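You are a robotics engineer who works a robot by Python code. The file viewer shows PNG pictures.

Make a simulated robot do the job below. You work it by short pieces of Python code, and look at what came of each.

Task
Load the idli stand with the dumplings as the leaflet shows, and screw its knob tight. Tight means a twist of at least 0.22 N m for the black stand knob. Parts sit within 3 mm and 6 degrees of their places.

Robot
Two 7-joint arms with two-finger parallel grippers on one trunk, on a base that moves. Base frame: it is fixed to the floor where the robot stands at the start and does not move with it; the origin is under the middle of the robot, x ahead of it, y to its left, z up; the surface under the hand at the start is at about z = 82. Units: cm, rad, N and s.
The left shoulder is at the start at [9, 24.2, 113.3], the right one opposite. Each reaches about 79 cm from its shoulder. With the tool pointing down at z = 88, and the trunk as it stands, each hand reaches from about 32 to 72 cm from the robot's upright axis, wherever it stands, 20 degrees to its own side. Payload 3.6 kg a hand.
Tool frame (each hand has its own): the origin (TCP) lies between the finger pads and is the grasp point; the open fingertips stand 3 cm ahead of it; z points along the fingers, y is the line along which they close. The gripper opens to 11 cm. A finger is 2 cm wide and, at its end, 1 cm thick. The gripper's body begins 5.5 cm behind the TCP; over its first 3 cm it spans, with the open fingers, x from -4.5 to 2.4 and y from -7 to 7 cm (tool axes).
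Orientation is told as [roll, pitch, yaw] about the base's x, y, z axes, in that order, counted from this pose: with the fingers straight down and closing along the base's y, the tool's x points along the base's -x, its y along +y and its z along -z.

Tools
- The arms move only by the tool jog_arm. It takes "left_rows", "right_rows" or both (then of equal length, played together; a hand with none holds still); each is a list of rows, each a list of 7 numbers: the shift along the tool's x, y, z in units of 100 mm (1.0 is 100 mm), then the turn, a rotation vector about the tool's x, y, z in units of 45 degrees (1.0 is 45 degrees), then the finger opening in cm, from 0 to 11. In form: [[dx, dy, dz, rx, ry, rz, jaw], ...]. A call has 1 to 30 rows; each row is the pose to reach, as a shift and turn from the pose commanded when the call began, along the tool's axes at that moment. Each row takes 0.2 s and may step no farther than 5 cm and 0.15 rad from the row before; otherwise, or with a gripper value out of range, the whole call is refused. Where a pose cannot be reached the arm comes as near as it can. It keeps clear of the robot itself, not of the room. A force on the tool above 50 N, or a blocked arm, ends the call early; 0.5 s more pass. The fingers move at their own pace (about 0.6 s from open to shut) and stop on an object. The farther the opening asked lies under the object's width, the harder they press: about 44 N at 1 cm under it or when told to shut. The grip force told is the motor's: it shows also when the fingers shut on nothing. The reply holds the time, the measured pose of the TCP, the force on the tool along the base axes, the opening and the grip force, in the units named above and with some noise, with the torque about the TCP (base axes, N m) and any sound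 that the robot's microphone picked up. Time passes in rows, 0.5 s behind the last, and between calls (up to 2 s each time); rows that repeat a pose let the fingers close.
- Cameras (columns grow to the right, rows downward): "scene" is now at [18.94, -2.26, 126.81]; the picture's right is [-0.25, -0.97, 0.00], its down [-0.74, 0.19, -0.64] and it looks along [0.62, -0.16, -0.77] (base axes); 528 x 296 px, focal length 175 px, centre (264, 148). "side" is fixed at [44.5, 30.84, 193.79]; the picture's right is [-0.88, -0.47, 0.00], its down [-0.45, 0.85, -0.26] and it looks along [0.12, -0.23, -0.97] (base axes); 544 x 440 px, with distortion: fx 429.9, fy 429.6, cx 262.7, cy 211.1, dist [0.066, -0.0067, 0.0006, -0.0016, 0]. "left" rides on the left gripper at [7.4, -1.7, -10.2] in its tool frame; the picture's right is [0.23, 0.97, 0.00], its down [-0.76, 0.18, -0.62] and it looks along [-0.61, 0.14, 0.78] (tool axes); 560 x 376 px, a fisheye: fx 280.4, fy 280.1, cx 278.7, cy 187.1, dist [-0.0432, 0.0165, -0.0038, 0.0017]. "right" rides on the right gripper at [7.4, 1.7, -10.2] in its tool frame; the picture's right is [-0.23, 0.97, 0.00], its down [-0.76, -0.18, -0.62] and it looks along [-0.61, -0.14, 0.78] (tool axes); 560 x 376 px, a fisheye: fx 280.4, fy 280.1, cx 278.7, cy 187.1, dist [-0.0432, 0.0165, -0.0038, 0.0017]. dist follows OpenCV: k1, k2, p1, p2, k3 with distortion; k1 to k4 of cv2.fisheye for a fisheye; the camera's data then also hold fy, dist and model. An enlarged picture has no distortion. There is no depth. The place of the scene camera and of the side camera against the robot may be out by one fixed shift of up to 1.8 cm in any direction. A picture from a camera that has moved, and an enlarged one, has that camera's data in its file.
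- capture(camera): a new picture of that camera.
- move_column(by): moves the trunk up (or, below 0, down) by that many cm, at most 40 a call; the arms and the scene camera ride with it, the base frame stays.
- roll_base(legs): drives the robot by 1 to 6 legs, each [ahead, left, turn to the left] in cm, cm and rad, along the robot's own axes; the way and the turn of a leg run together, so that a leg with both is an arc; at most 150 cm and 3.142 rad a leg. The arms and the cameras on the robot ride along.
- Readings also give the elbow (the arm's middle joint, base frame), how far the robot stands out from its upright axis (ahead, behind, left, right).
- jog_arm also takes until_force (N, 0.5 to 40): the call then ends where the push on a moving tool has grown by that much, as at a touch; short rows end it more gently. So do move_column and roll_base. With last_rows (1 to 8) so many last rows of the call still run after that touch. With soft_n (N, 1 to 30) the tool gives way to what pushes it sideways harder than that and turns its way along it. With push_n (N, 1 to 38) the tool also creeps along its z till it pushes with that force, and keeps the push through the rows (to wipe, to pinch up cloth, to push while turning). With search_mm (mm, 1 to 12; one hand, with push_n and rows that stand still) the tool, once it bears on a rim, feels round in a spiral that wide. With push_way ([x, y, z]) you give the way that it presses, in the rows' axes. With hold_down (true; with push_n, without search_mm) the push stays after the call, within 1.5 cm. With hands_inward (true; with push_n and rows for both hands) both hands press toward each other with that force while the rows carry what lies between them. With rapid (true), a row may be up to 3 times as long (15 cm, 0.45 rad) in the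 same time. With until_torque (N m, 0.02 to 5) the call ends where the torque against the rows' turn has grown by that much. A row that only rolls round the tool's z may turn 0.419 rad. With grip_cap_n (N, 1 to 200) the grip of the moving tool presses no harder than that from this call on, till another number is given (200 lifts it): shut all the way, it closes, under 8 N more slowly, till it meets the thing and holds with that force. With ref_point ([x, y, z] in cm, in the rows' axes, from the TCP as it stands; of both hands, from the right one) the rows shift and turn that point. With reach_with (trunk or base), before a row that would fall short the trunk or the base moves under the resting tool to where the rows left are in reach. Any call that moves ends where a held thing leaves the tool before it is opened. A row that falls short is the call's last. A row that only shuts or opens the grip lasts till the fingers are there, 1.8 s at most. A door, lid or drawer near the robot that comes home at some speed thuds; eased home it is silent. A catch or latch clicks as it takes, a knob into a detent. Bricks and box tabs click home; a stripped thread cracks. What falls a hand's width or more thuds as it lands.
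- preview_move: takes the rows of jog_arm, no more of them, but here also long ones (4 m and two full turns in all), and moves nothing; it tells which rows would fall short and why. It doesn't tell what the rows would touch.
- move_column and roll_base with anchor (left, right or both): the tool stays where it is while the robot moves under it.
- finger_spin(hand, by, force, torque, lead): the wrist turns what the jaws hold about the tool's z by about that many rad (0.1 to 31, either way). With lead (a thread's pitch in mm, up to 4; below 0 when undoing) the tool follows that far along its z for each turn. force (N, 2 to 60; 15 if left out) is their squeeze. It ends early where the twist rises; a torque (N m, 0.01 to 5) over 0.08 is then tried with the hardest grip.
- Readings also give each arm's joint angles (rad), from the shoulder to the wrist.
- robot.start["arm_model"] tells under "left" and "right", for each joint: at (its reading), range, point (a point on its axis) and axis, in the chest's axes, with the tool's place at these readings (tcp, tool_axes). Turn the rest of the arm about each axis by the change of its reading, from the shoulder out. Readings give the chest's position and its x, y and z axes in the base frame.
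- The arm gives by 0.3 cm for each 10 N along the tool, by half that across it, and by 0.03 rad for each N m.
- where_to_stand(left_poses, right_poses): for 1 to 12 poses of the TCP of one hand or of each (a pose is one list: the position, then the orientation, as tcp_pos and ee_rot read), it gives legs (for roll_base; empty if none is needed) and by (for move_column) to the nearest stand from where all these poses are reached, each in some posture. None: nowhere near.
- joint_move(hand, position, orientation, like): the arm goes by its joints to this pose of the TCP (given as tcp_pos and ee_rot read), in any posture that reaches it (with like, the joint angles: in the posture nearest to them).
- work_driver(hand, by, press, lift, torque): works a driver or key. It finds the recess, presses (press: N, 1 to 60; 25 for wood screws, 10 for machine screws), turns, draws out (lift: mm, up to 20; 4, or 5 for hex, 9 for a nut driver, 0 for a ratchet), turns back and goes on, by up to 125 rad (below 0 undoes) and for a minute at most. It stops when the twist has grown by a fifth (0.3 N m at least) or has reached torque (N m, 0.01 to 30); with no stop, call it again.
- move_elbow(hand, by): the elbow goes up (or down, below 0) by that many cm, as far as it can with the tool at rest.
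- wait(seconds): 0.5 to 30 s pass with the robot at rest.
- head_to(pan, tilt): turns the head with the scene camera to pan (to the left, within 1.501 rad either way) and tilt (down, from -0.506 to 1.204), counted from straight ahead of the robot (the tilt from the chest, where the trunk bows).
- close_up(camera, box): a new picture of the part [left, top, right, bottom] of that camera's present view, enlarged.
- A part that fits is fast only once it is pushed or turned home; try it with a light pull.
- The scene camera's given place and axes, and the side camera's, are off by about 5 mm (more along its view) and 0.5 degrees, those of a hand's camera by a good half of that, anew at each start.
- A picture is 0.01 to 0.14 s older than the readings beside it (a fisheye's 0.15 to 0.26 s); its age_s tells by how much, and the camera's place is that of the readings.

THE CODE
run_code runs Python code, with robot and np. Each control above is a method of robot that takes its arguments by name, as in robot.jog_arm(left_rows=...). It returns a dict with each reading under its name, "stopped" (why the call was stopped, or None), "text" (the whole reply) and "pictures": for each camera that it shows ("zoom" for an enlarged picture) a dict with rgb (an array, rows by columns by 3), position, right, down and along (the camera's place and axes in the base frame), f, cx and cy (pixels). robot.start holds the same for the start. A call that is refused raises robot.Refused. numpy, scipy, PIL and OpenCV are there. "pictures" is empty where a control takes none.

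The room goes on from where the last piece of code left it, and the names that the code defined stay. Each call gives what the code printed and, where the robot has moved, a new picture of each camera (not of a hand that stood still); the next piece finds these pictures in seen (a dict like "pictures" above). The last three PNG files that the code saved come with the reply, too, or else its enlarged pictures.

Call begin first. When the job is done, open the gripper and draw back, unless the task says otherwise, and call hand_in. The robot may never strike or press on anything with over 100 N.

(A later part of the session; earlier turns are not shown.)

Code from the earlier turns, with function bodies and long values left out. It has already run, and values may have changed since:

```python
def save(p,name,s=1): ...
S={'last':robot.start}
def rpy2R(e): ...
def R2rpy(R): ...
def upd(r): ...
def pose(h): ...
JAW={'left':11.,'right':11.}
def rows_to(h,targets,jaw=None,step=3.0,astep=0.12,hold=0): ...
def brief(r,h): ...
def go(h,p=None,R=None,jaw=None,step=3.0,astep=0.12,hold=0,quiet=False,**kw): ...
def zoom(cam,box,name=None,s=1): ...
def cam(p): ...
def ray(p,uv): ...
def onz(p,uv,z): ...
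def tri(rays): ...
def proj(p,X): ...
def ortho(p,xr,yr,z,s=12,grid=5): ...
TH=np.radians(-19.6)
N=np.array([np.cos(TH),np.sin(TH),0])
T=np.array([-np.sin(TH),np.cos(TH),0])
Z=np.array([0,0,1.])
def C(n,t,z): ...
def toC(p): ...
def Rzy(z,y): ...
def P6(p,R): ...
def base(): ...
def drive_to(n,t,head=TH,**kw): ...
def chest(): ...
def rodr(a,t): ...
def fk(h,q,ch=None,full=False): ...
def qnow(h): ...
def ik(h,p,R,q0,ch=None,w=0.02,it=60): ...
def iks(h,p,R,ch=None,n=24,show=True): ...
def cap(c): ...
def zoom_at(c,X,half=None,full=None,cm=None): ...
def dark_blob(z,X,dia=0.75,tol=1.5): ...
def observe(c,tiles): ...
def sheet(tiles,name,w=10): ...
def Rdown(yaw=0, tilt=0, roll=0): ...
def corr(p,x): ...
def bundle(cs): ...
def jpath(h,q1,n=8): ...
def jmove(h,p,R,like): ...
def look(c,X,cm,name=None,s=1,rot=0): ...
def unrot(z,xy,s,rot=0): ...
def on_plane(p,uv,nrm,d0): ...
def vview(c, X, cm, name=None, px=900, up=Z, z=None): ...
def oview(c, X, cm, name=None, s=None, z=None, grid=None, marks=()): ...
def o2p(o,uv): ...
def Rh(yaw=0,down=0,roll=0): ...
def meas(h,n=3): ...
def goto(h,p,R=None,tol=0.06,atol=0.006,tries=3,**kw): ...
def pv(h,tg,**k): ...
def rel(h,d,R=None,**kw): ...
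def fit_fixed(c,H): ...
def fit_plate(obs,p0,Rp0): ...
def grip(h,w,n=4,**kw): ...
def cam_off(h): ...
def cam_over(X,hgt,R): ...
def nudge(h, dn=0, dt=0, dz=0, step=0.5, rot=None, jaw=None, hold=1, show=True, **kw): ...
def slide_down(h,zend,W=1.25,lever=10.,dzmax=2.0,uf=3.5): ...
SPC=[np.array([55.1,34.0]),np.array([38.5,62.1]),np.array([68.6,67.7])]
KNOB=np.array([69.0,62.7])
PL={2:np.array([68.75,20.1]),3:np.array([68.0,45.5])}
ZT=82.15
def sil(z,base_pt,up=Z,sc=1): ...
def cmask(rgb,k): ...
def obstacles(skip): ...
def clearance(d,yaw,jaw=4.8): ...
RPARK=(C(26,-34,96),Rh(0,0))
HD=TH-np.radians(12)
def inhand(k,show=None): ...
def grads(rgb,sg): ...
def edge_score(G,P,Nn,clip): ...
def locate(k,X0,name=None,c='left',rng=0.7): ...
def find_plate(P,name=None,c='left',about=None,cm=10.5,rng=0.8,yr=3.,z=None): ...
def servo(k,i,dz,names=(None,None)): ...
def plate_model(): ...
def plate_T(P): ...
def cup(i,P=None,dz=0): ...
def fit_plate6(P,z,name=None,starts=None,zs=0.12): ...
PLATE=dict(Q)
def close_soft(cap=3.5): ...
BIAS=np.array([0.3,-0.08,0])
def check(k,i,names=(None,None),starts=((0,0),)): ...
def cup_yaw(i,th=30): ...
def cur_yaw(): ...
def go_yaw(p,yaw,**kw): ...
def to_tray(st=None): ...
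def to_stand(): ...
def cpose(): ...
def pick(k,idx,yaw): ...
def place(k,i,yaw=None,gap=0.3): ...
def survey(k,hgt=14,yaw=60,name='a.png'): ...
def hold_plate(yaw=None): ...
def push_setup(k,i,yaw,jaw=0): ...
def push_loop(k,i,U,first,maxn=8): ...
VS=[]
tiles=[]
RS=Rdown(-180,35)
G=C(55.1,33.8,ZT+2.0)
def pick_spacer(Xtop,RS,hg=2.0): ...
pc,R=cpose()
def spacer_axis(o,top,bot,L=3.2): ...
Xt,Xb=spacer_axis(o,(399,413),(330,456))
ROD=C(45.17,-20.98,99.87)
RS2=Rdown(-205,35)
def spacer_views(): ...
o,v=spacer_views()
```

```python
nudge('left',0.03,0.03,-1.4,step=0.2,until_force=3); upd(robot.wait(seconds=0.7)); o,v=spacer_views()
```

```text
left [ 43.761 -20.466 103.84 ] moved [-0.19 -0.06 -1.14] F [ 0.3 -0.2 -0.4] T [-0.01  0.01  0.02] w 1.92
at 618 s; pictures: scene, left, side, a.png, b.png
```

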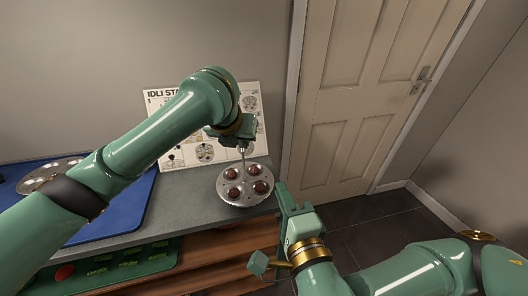

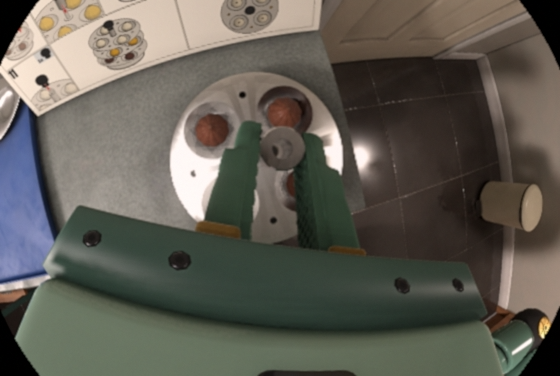

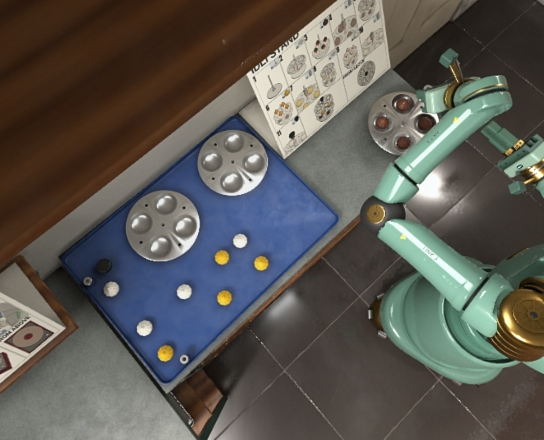

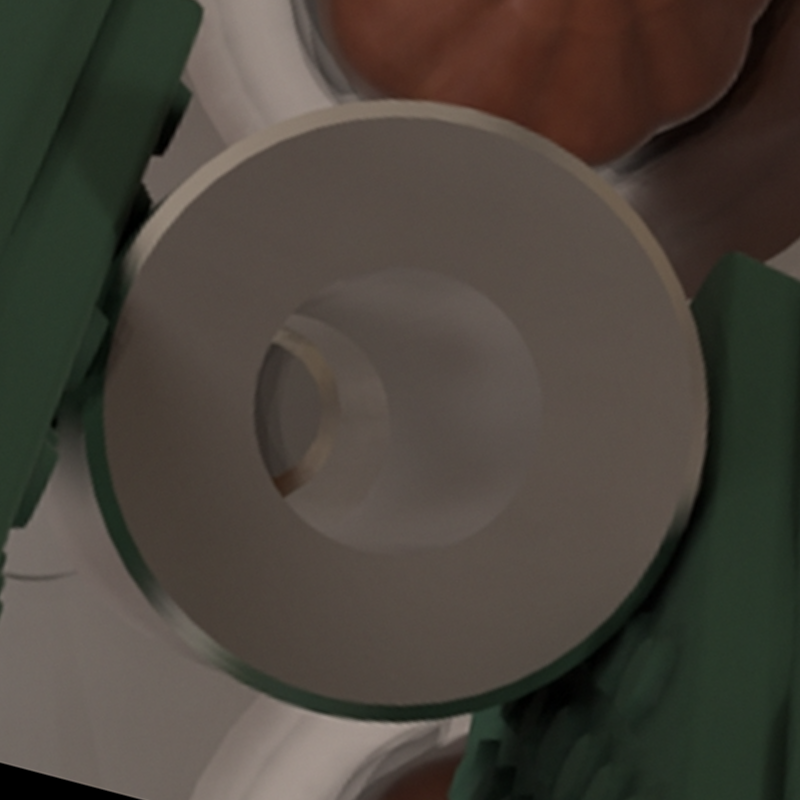

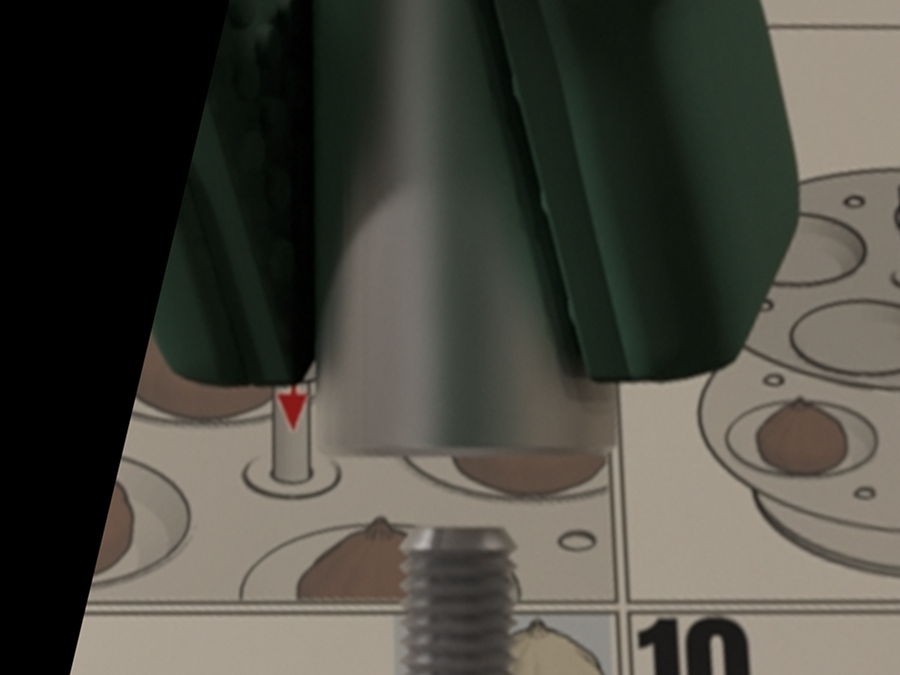

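```python
nudge('left',0.04,0.07,0)
r=nudge('left',0,0,-2.5,step=0.12,until_force=3)
vview('right',ROD+Z*0.2,3,'b.png')
if not r['stopped']:
    go('right',C(27,-27,88),Rh(0,0),quiet=True)
    zend=PLATE['z']+0.5+(-(pose('left')[1]@S['bot_t'])[2]); print(zend)
    slide_down('left',zend,lever=0); vview('right',np.r_[ROD[:2],87.5],4,'a.png')
```

```text
left [ 44.066 -20.368 103.62 ] moved [ 0.3   0.09 -0.23] F [0.1 0.3 0.7] T [ 0.03 -0.01  0.  ] w 1.92  
left [ 44.036 -20.283 102.01 ] moved [-0.03  0.08 -1.61] F [ 0.7 -0.3 -0.3] T [-0.05 -0.05 -0.01] w 1.92 stopped in row 16 (left hand): the force on the tool changed by as much as was asked; the commanded pose now lies on the row's line, as far along as the tool got
at 622 s; pictures: scene, left, side, b.png
```

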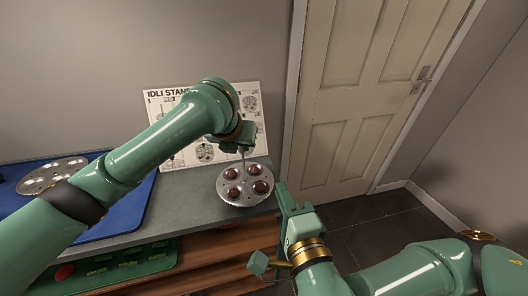

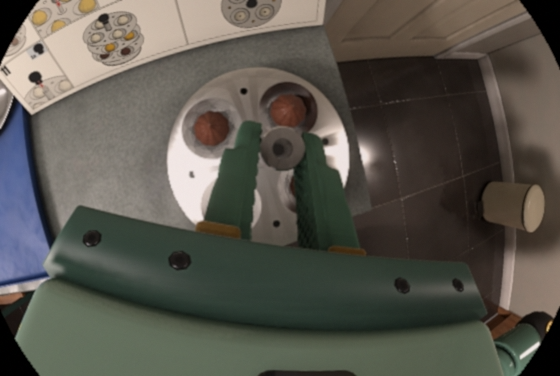

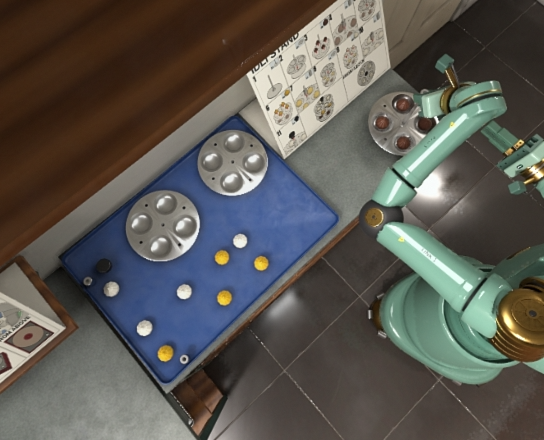

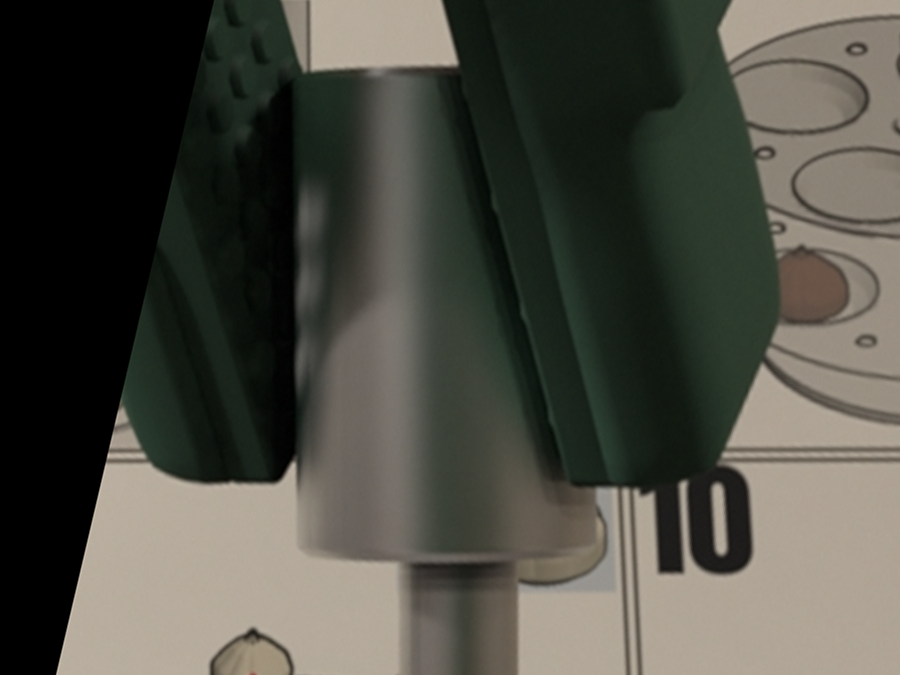

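```python
nudge('left',0,-0.07,0.05); upd(robot.wait(seconds=0.5)); o,v=spacer_views()
r=nudge('left',0,0,-1.0,step=0.1,until_force=3)
if not r['stopped']:
    go('right',C(27,-27,88),Rh(0,0),quiet=True)
    zend=PLATE['z']+0.6+(-(pose('left')[1]@S['bot_t'])[2]); print(zend)
    slide_down('left',zend,lever=0); vview('right',np.r_[ROD[:2],87.5],4,'c.png')
```

```text
left [ 44.093 -20.295 102.04 ] moved [ 0.06 -0.01  0.03] F [ 0.  -0.1  0. ] T [ 0.01 -0.02  0.01] w 1.92  
left [ 44.041 -20.388 100.88 ] moved [-0.06 -0.08 -1.17] F [-0.2 -0.1  0.1] T [0.01 0.01 0.02] w 1.92  
90.18364398511108
left [ 43.988 -20.449  98.91 ] moved [-0.05 -0.06 -1.99] F [ 0.1  0.6 -0.2] T [-0.05  0.    0.03] w 1.92  
left [ 43.796 -20.326  97.04 ] moved [-0.15  0.08 -1.84] F [ 1.6 -2.7  0. ] T [-0.01 -0.03  0.03] w 1.92  
left [ 43.931 -20.437  94.89 ] moved [ 0.13 -0.12 -2.15] F [-0.3  0.2  0.2] T [0.04 0.   0.02] w 1.92  
left [ 44.006 -20.559  93.01 ] moved [ 0.07 -0.13 -1.88] F [-0.2 -0.4 -0.4] T [-0.01 -0.03  0.02] w 1.92  
left [ 44.129 -20.367  91.11 ] moved [ 0.13  0.18 -1.92] F [-0.2  0.5  0. ] T [ 0.02 -0.03  0.03] w 1.92  
left [ 43.918 -20.4    90.2  ] moved [-0.2  -0.03 -0.92] F [-0.  -0.5 -0.5] T [ 0.   -0.01 -0.02] w 1.92
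at 648 s; pictures: scene, right, left, side, a.png, b.png, c.png
```

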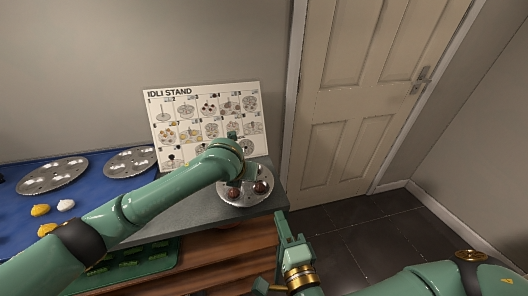

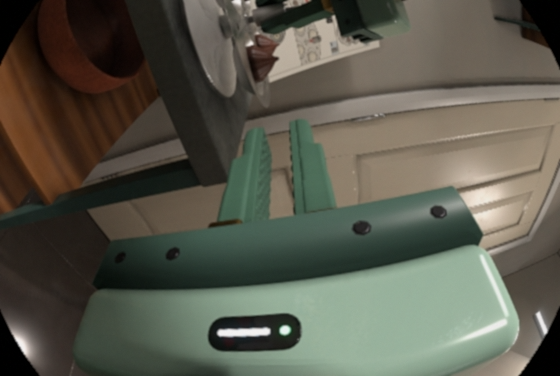

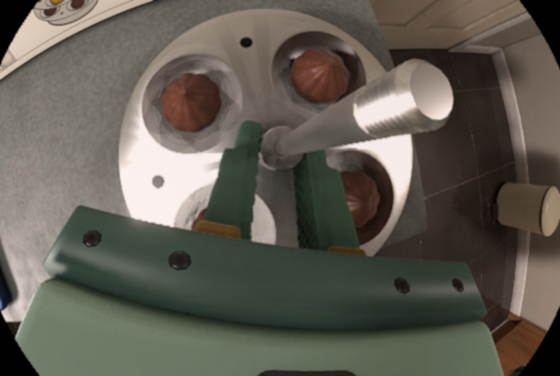

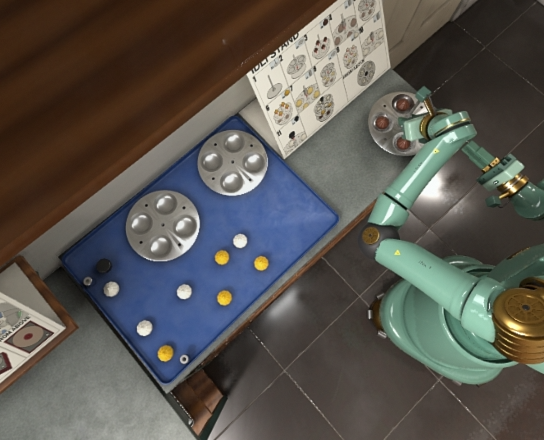

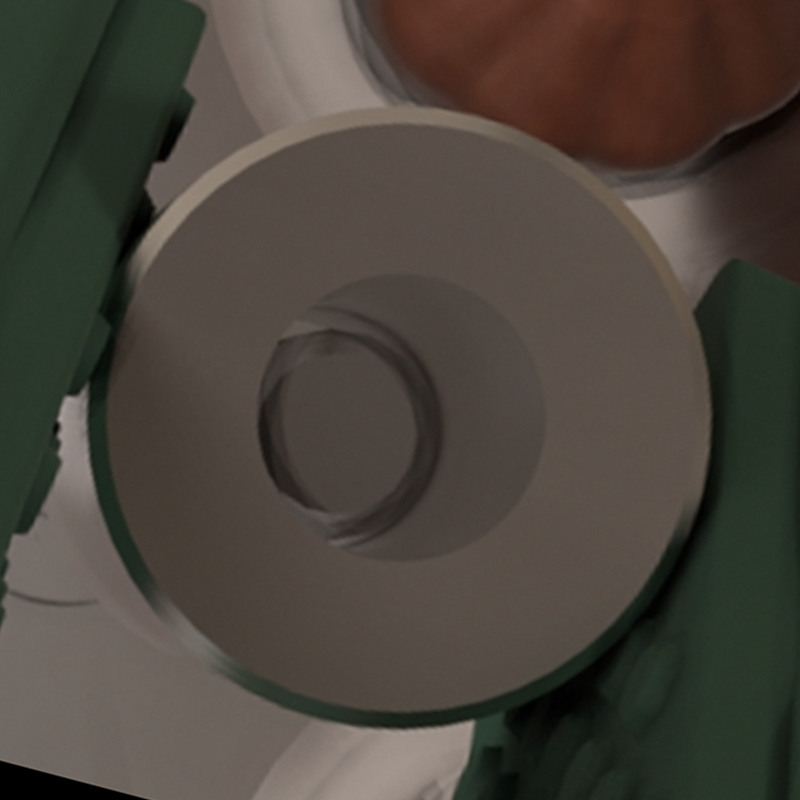

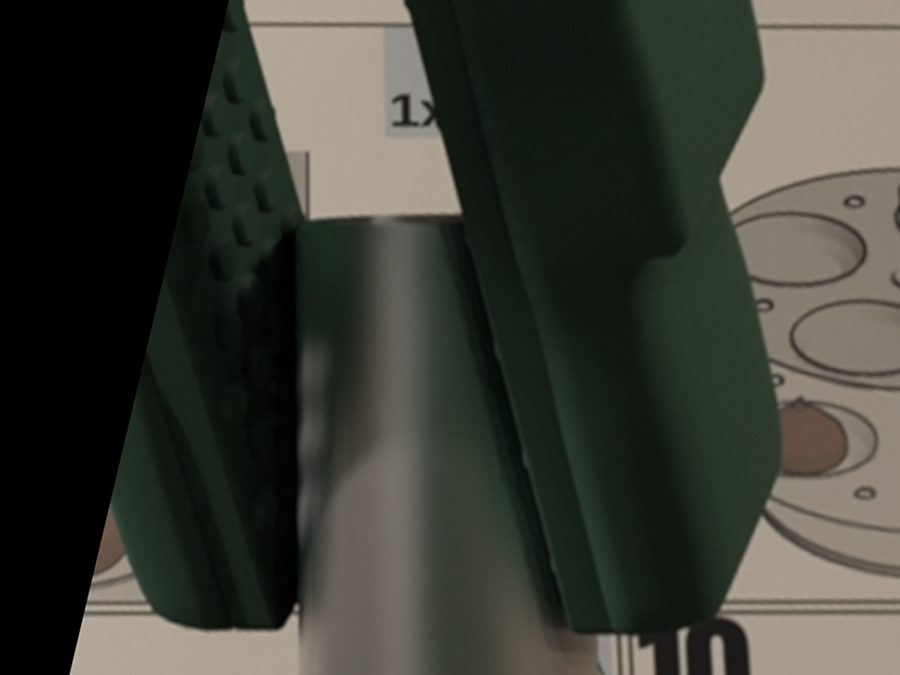

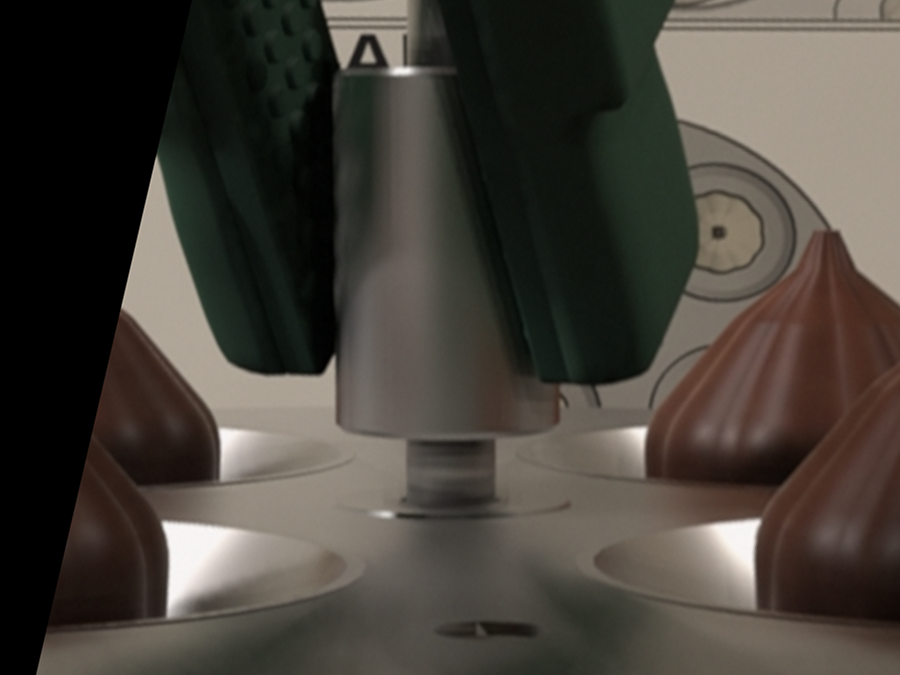

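```python
r=nudge('left',0,0,-0.9,step=0.05,until_force=2.5)
grip('left',2.8,6); nudge('left',0,0,1,step=0.25,until_force=4); vview('right',np.r_[ROD[:2],87.5],5,'c.png')
nudge('left',0,0,16,step=1.2,until_force=5)
```

```text
left [ 44.04  -20.505  89.51 ] moved [ 0.13 -0.1  -0.69] F [-1.2  0.4  2. ] T [0.   0.02 0.  ] w 1.92 stopped in row 13 (left hand): the force on the tool changed by as much as was asked; the commanded pose now lies on the row's line, as far along as the tool got 
left pos [34.61, -34.11, 89.48] rot [0.007, 0.613, 2.37] F [-0.1, -0.1, -0.6] T [0.0, -0.02, 0.03] w 2.81 gf 0.0 stop None
    left joints allow a turn about the tool's z of: [1.571, -3.316]
left [ 43.951 -20.462  90.43 ] moved [-0.1   0.06  0.95] F [-0.5  0.5 -0.1] T [-0.01 -0.01 -0.02] w 2.81  
left [ 44.286 -20.481 106.48 ] moved [ 0.34 -0.02 16.05] F [-0.9 -0.7  0.6] T [-0.    0.01 -0.02] w 2.81
at 661 s; pictures: scene, left, side, c.png
```

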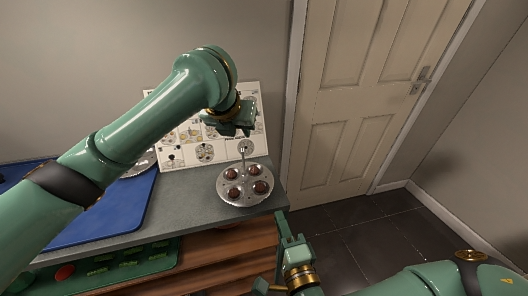

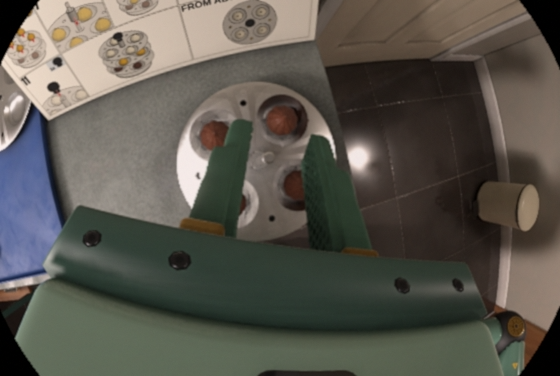

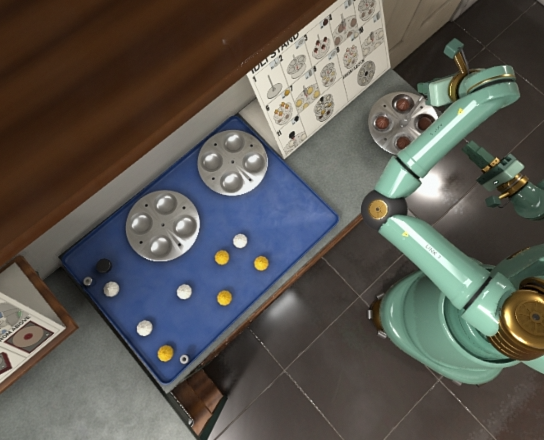

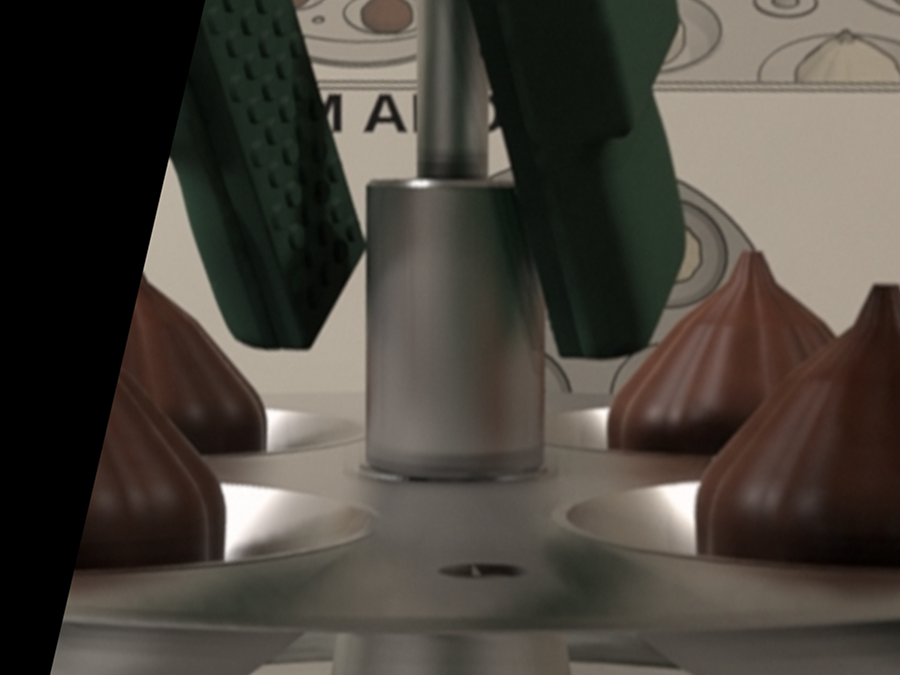

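```python
go('left',C(42,0,110),Rdown(-180,0),quiet=True); go_yaw(C(40,0,110),-30)
go('right',*RPARK,quiet=True); drive_to(-6,16,HD); upd(robot.head_to(pan=0.2,tilt=0.65))
RD=Rdown(0,-15)
def tip_pose(X,R): return np.array(X)-3.0*R[:,2]
go('left',tip_pose(C(64.7,20.1,95),RD),RD,jaw=7,grip_cap_n=200); go('left',tip_pose(C(64.7,20.1,87),RD),RD); upd(robot.wait(seconds=0.7))
P2={'c':C(68.75,20.1,0)[:2],'z':83.52,'yaw':0}
zz=look('left',C(66,20.1,83.5),9); P2=fit_plate6(P2,zz,'a.png',starts=((0,0),))
```

```text
base [-5.907 16.112] -0.552 None
left pos [66.93, -2.55, 97.82] rot [0.0, -0.259, -0.348] F [-0.7, 0.4, -0.6] T [0.03, -0.01, 0.02] w 6.98 gf 0.0 stop None
    left joints allow a turn about the tool's z of: [4.363, -1.92]
left pos [67.14, -2.78, 89.8] rot [-0.001, -0.265, -0.336] F [0.5, 0.4, 0.6] T [0.01, -0.02, 0.0] w 6.98 gf 0.1 stop None
    left joints allow a turn about the tool's z of: [4.363, -1.92]
plate [68.8  20.24 83.68] tilt 0.4 -0.0 yaw 0.75 score 0.65
at 678 s; pictures: scene, right, left, side, a.png
```

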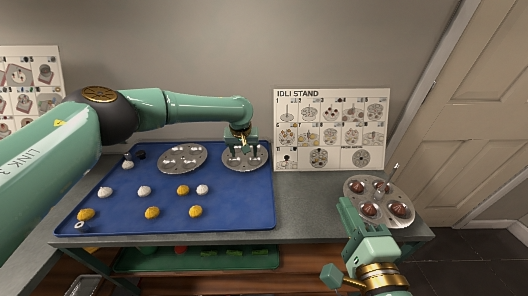

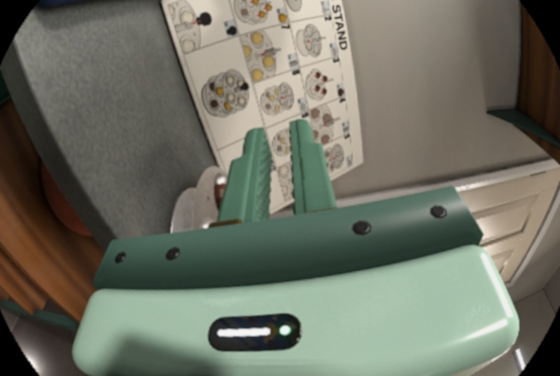

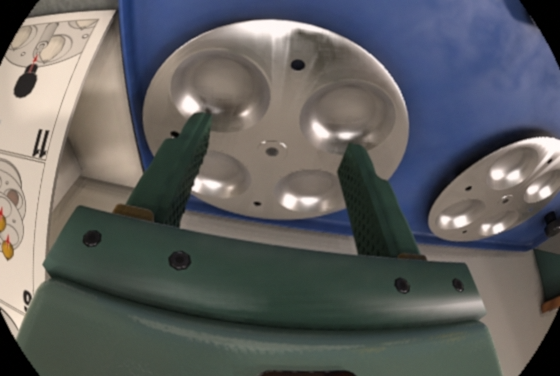

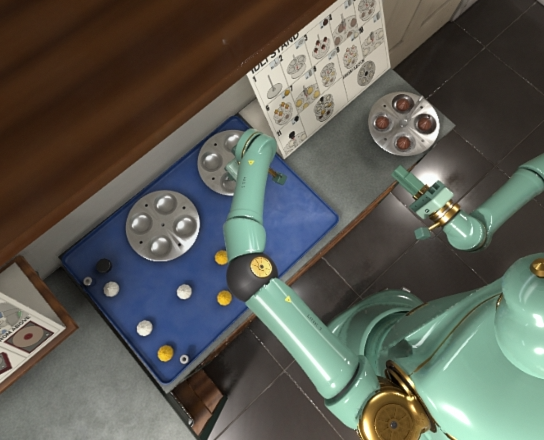

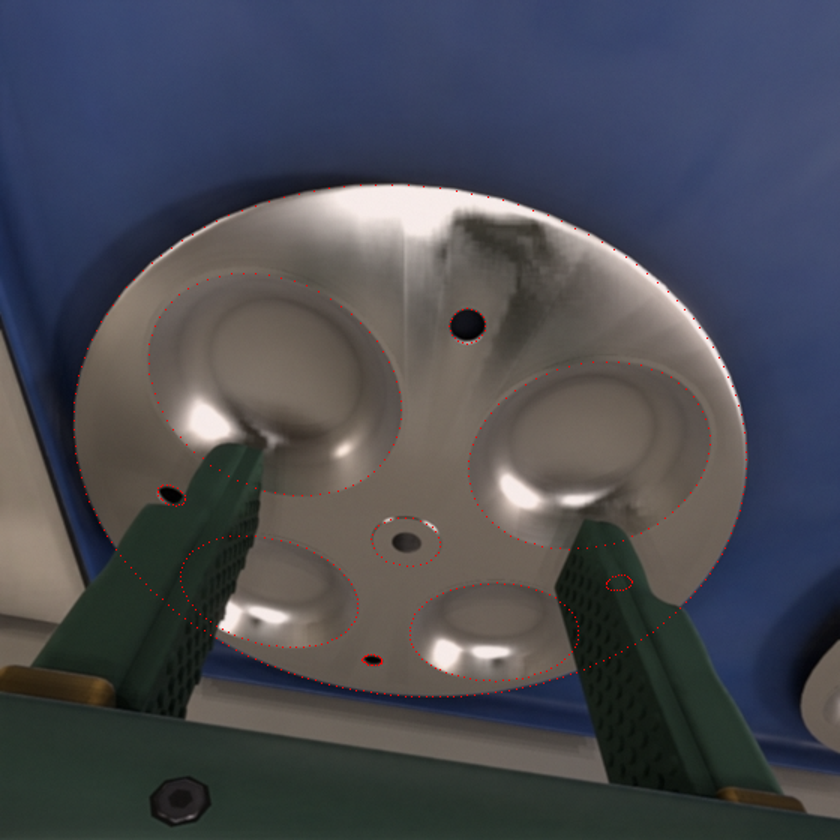

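```python
p,R=pose('left'); e=toC(tip_pose(C(64.7,20.24,83.1),RD)-(p+cpose()[0])/2)
r=nudge('left',e[0],e[1],e[2],step=0.25,until_force=3)
r=nudge('left',-4,0,0,step=0.2,until_force=5); upd(robot.wait(seconds=0.5))
P2['c']=P2['c']-2.7*N[:2]; P2['z']=83.55
zz=look('left',np.r_[P2['c'],83.5]-2*N,9); Q=fit_plate6(P2,zz,'a.png',starts=((0,0),))
```

```text
left [64.003 20.466 86.11 ] moved [-0.19  0.58 -3.67] F [ 0.  -0.4 -0.3] T [ 0.03 -0.02 -0.02] w 6.98  
left [59.83  20.381 86.19 ] moved [-4.17 -0.08  0.08] F [ 0.2 -1.3  0.3] T [ 0.02 -0.02  0.01] w 6.98  
plate [65.79 20.33 83.54] tilt 0.7 1.3 yaw 0.06 score 0.45
at 687 s; pictures: scene, left, side, a.png
```

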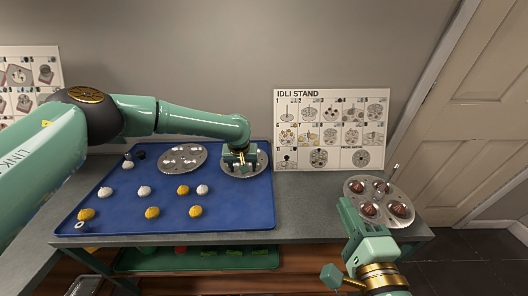

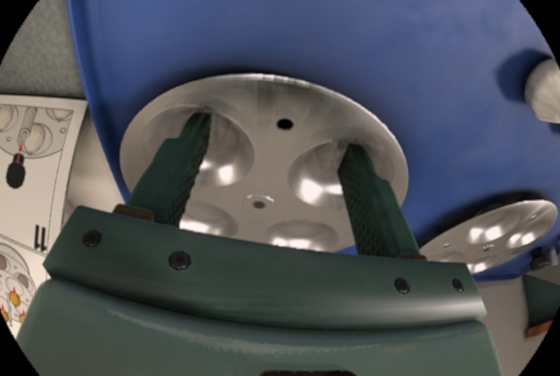

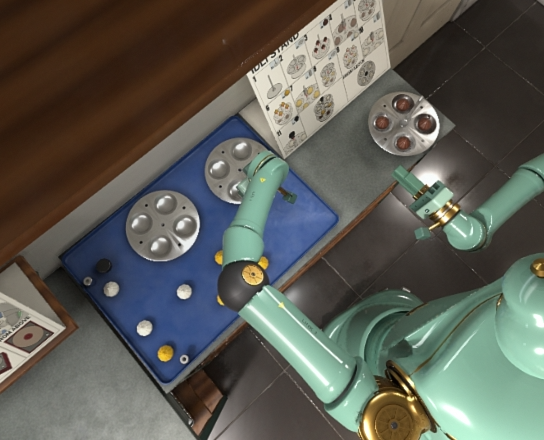

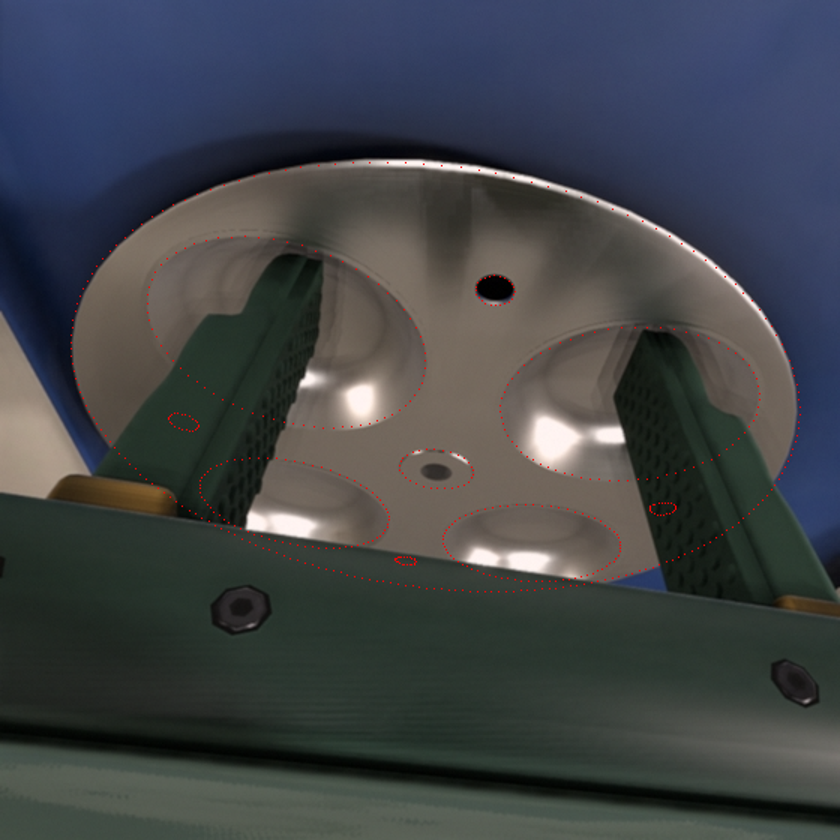

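```python
for k in range(3):
    p=(pose('left')[0]+cpose()[0])/2; c=toC(p)
    r=nudge('left',-5.6,(20.45-c[1])*0.6,(86.1-c[2])*0.6,step=0.25,until_force=5); assert not r['stopped']
nudge('left',0.8,0,0,step=0.2,show=False); nudge('left',0,0,6,step=0.6)
PL[2]=np.array([49.0,20.4])
go('left',C(50,24,100),Rdown(0),jaw=7,quiet=True)
go('right',C(24,-2,96),Rh(-12,0),quiet=True)
drive_to(-10,25,TH-np.radians(18))
def tip_setup(c0):
    go('left',C(c0[0]+5,c0[1],95),Rdown(0),quiet=True,jaw=7); upd(robot.wait(seconds=0.7))
    P={'c':C(c0[0],c0[1],0)[:2],'z':83.53,'yaw':0}; zz=look('left',np.r_[P['c'],83.5]+2*N,9); return fit_plate6(P,zz,'a.png',starts=((0,0),))
P2=tip_setup(PL[2])
print(toC(pose('right')[0]))
pv('right',[(C(29,8,92),Rh(-10,5)),(C(34,20.4,90),Rh(0,17)),(C(39.7,20.4,88.4),Rh(0,17))])
```

```text
left [54.317 20.541 86.21 ] moved [-5.52  0.16  0.02] F [-0.3 -0.2  0.9] T [ 0.01 -0.02  0.  ] w 6.98  
left [48.612 20.494 86.13 ] moved [-5.7  -0.05 -0.08] F [0.4 0.8 1. ] T [-0.02 -0.02  0.03] w 6.98  
left [42.986 20.434 86.41 ] moved [-5.63 -0.06  0.28] F [0.7 0.  1.1] T [ 0.01 -0.03 -0.04] w 6.98  
left [43.926 20.269 92.03 ] moved [ 0.12 -0.01  5.9 ] F [ 0.3  0.3 -0.1] T [ 0.01 -0.05  0.04] w 6.98  
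base [-9.971 24.664] -0.654 None
plate [49.09 20.27 83.49] tilt 1.2 0.1 yaw 0.18 score 0.60
[26.12   0.756 96.12 ]
10 every row is in reach
at 712 s; pictures: scene, right, left, side, a.png
```

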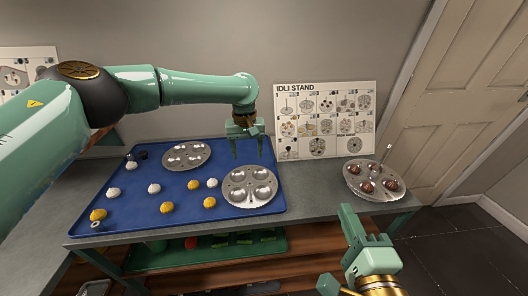

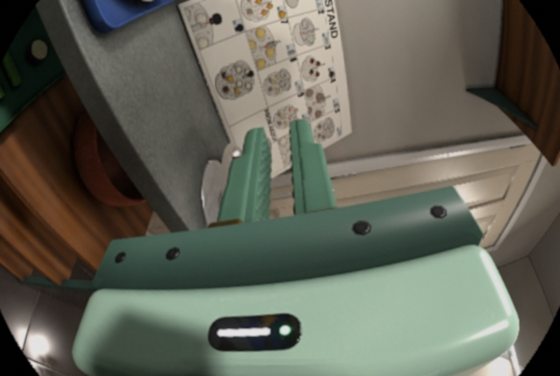

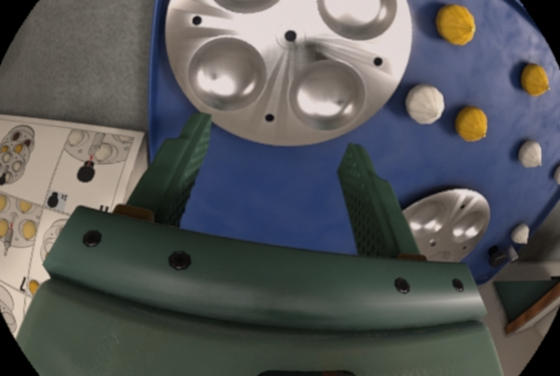

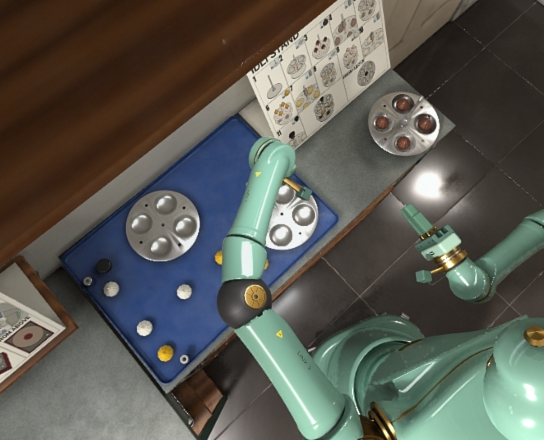

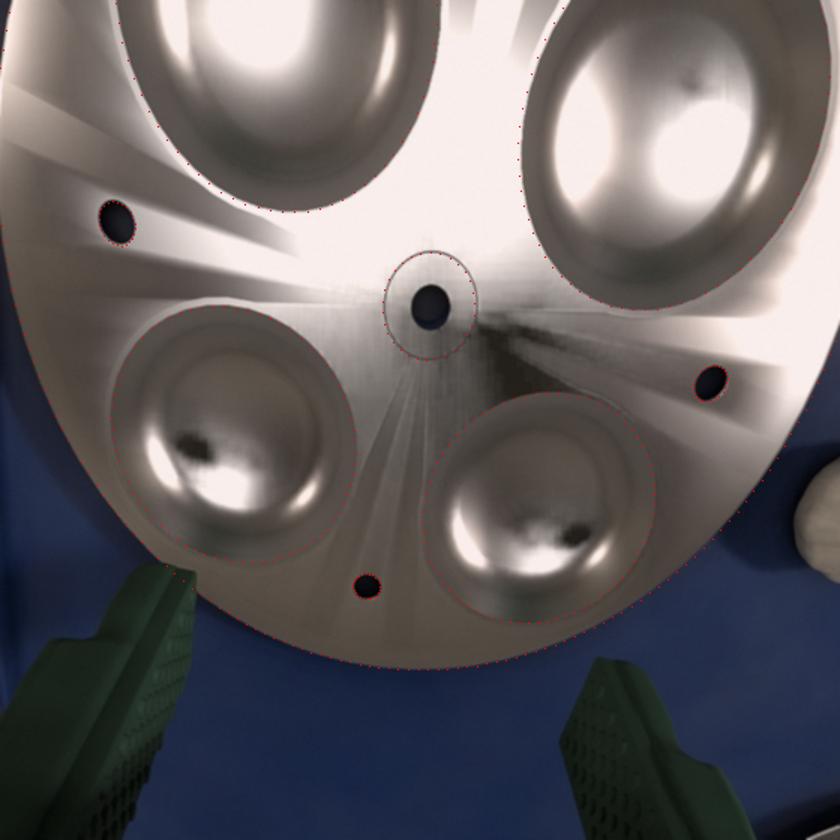

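```python
def tip_plate(P):
    c=toC(np.r_[P['c'],0])
    upd(robot.jog_arm(left_rows=[[0,0,0,0,0,0,0.]]*6,grip_cap_n=15)); JAW['left']=0
    go('right',C(29,8,92),Rh(-10,5),quiet=True,jaw=2.0,grip_cap_n=200); r=go('right',C(c[0]-14.2,c[1],89.8),Rh(0,18))
    go('left',C(c[0]+8.9,c[1],88.2),Rdown(0),quiet=True); upd(robot.wait(seconds=0.7))
    zz=look('left',np.r_[P['c'],83.5]+4*N,9); Q=fit_plate6(P,zz,starts=((0,0),)); pc,R=cpose()
    e=toC(np.r_[Q['c'],0]+8.9*N-R@BIAS*0.5-pc); nudge('left',e[0],e[1],-0.8)
    r=nudge('left',0,0,-1.3,step=0.08,until_force=3); assert r['stopped']
    r=nudge('left',0,0,-0.7,step=0.07,until_force=10); upd(robot.wait(seconds=2)); print(toC(pose('left')[0]),S['last']['left_wrist_force'])
    return Q
P2=tip_plate(P2)
c=np.r_[P2['c'],0]; v=vview('right',c-5*N+Z*87,8,'a.png'); zs=look('scene',c+Z*85.4,12,'c.png',2)
```

```text
right pos [39.43, 7.36, 89.52] rot [1.257, -0.009, -1.909] F [-0.7, -0.5, 0.6] T [0.0, 0.0, 0.03] w 2.01 gf 0.1 stop None
    right joints allow a turn about the tool's z of: [2.793, -1.396]
plate [48.95 20.33 83.57] tilt 0.8 0.6 yaw -0.08 score 0.52
left [58.069 20.2   86.89 ] moved [-0.3  -0.02 -0.98] F [ 0.1 -0.5 -0.4] T [ 0.01  0.   -0.01] w 0.0  
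left [58.096 20.273 86.93 ] moved [0.03 0.07 0.04] F [-0.1  0.3  0.3] T [ 0.01 -0.03 -0.01] w 0.0 stopped in row 8 (left hand): the force on the tool changed by as much as was asked; the commanded pose now lies on the row's line, as far along as the tool got 
left [58.182 20.208 86.37 ] moved [ 0.09 -0.06 -0.56] F [1.4 0.4 4.8] T [ 0.04 -0.05 -0.03] w 0.0  
[58.17  20.214 86.4  ] [0.3, 0.0, 4.5]
at 730 s; pictures: scene, right, left, side, a.png, c.png
```

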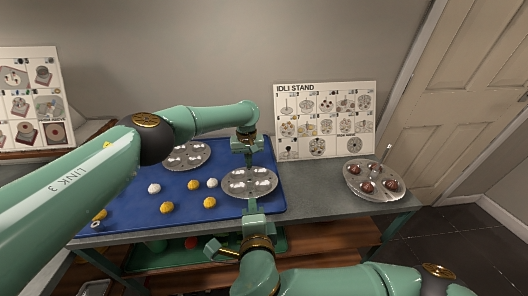

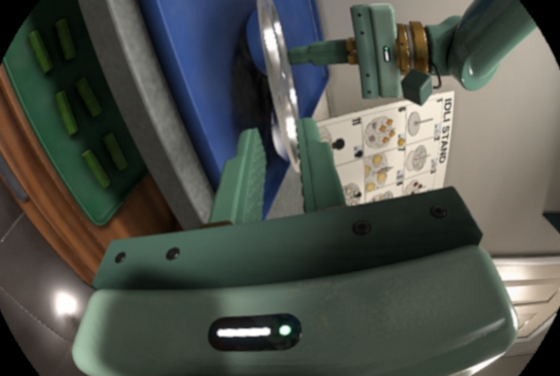

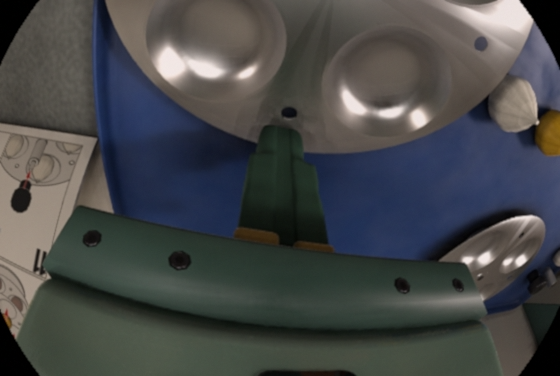

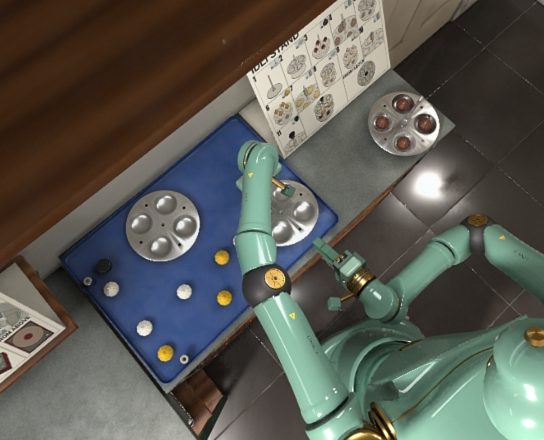

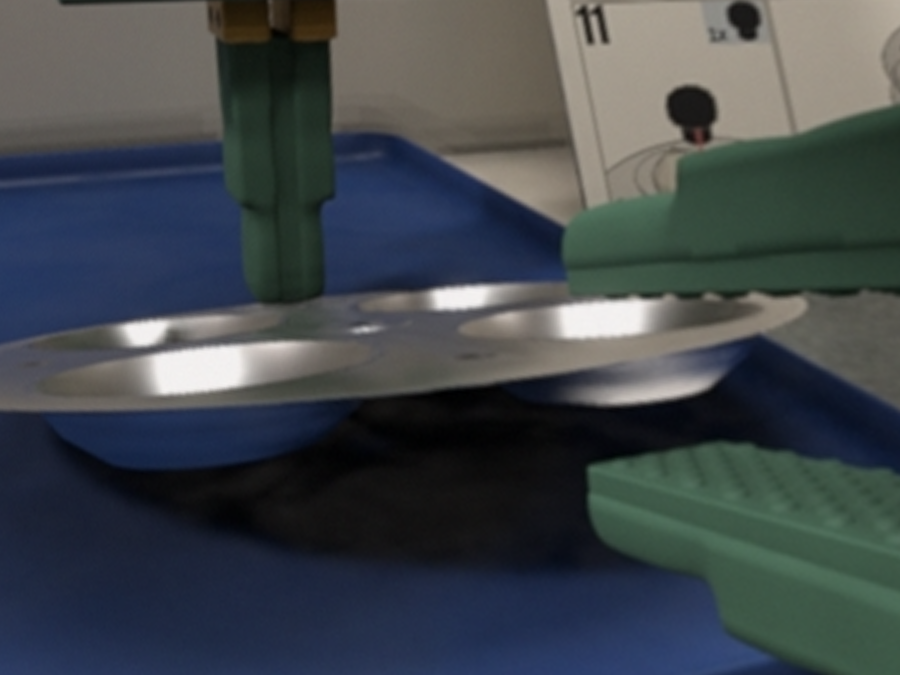

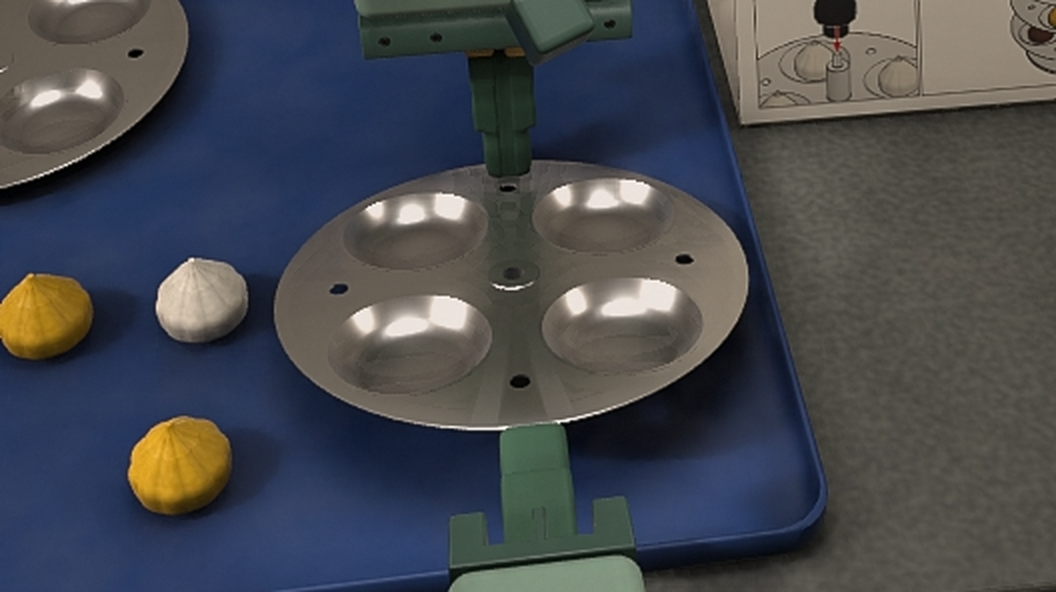

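```python
def approach_rim(v,uv,P):
    p,R=pose('right'); o,d=ray(v,uv); c=toC(np.r_[P['c'],0])
    Hn=on_plane(v,uv,N,c[0]+0.42-7*np.cos(np.radians(18))); Ht=on_plane(v,uv,T,c[1]); print('hole',toC(Hn),toC(Ht))
    H=(Hn+Ht)/2; H=H+T*(c[1]-H@T); Rg=Rh(0,18); tp=H-2.85*Rg[:,2]
    e=toC(tp-4.6*Rg[:,2]-p); nudge('right',*e,step=0.3); d=toC(4.6*Rg[:,2]); r=nudge('right',*d,step=0.4,until_force=4); assert not r['stopped']
    upd(robot.wait(seconds=0.7)); p,R=pose('right'); return vview('right',p+2*R[:,2],4,'a.png')
v=approach_rim(v,(477,357),P2)
```

```text
hole [42.715 20.296 87.071] [42.629 20.33  87.107]
right [35.531 20.295 89.46 ] moved [ 0.87  0.14 -0.07] F [-0.2  0.3 -0.7] T [-0.02 -0.01  0.  ] w 2.01  
right [40.11  20.163 88.09 ] moved [ 4.58 -0.13 -1.37] F [-0.   0.3 -0.1] T [-0.   -0.02 -0.02] w 2.01
at 734 s; pictures: scene, right, side, a.png
```

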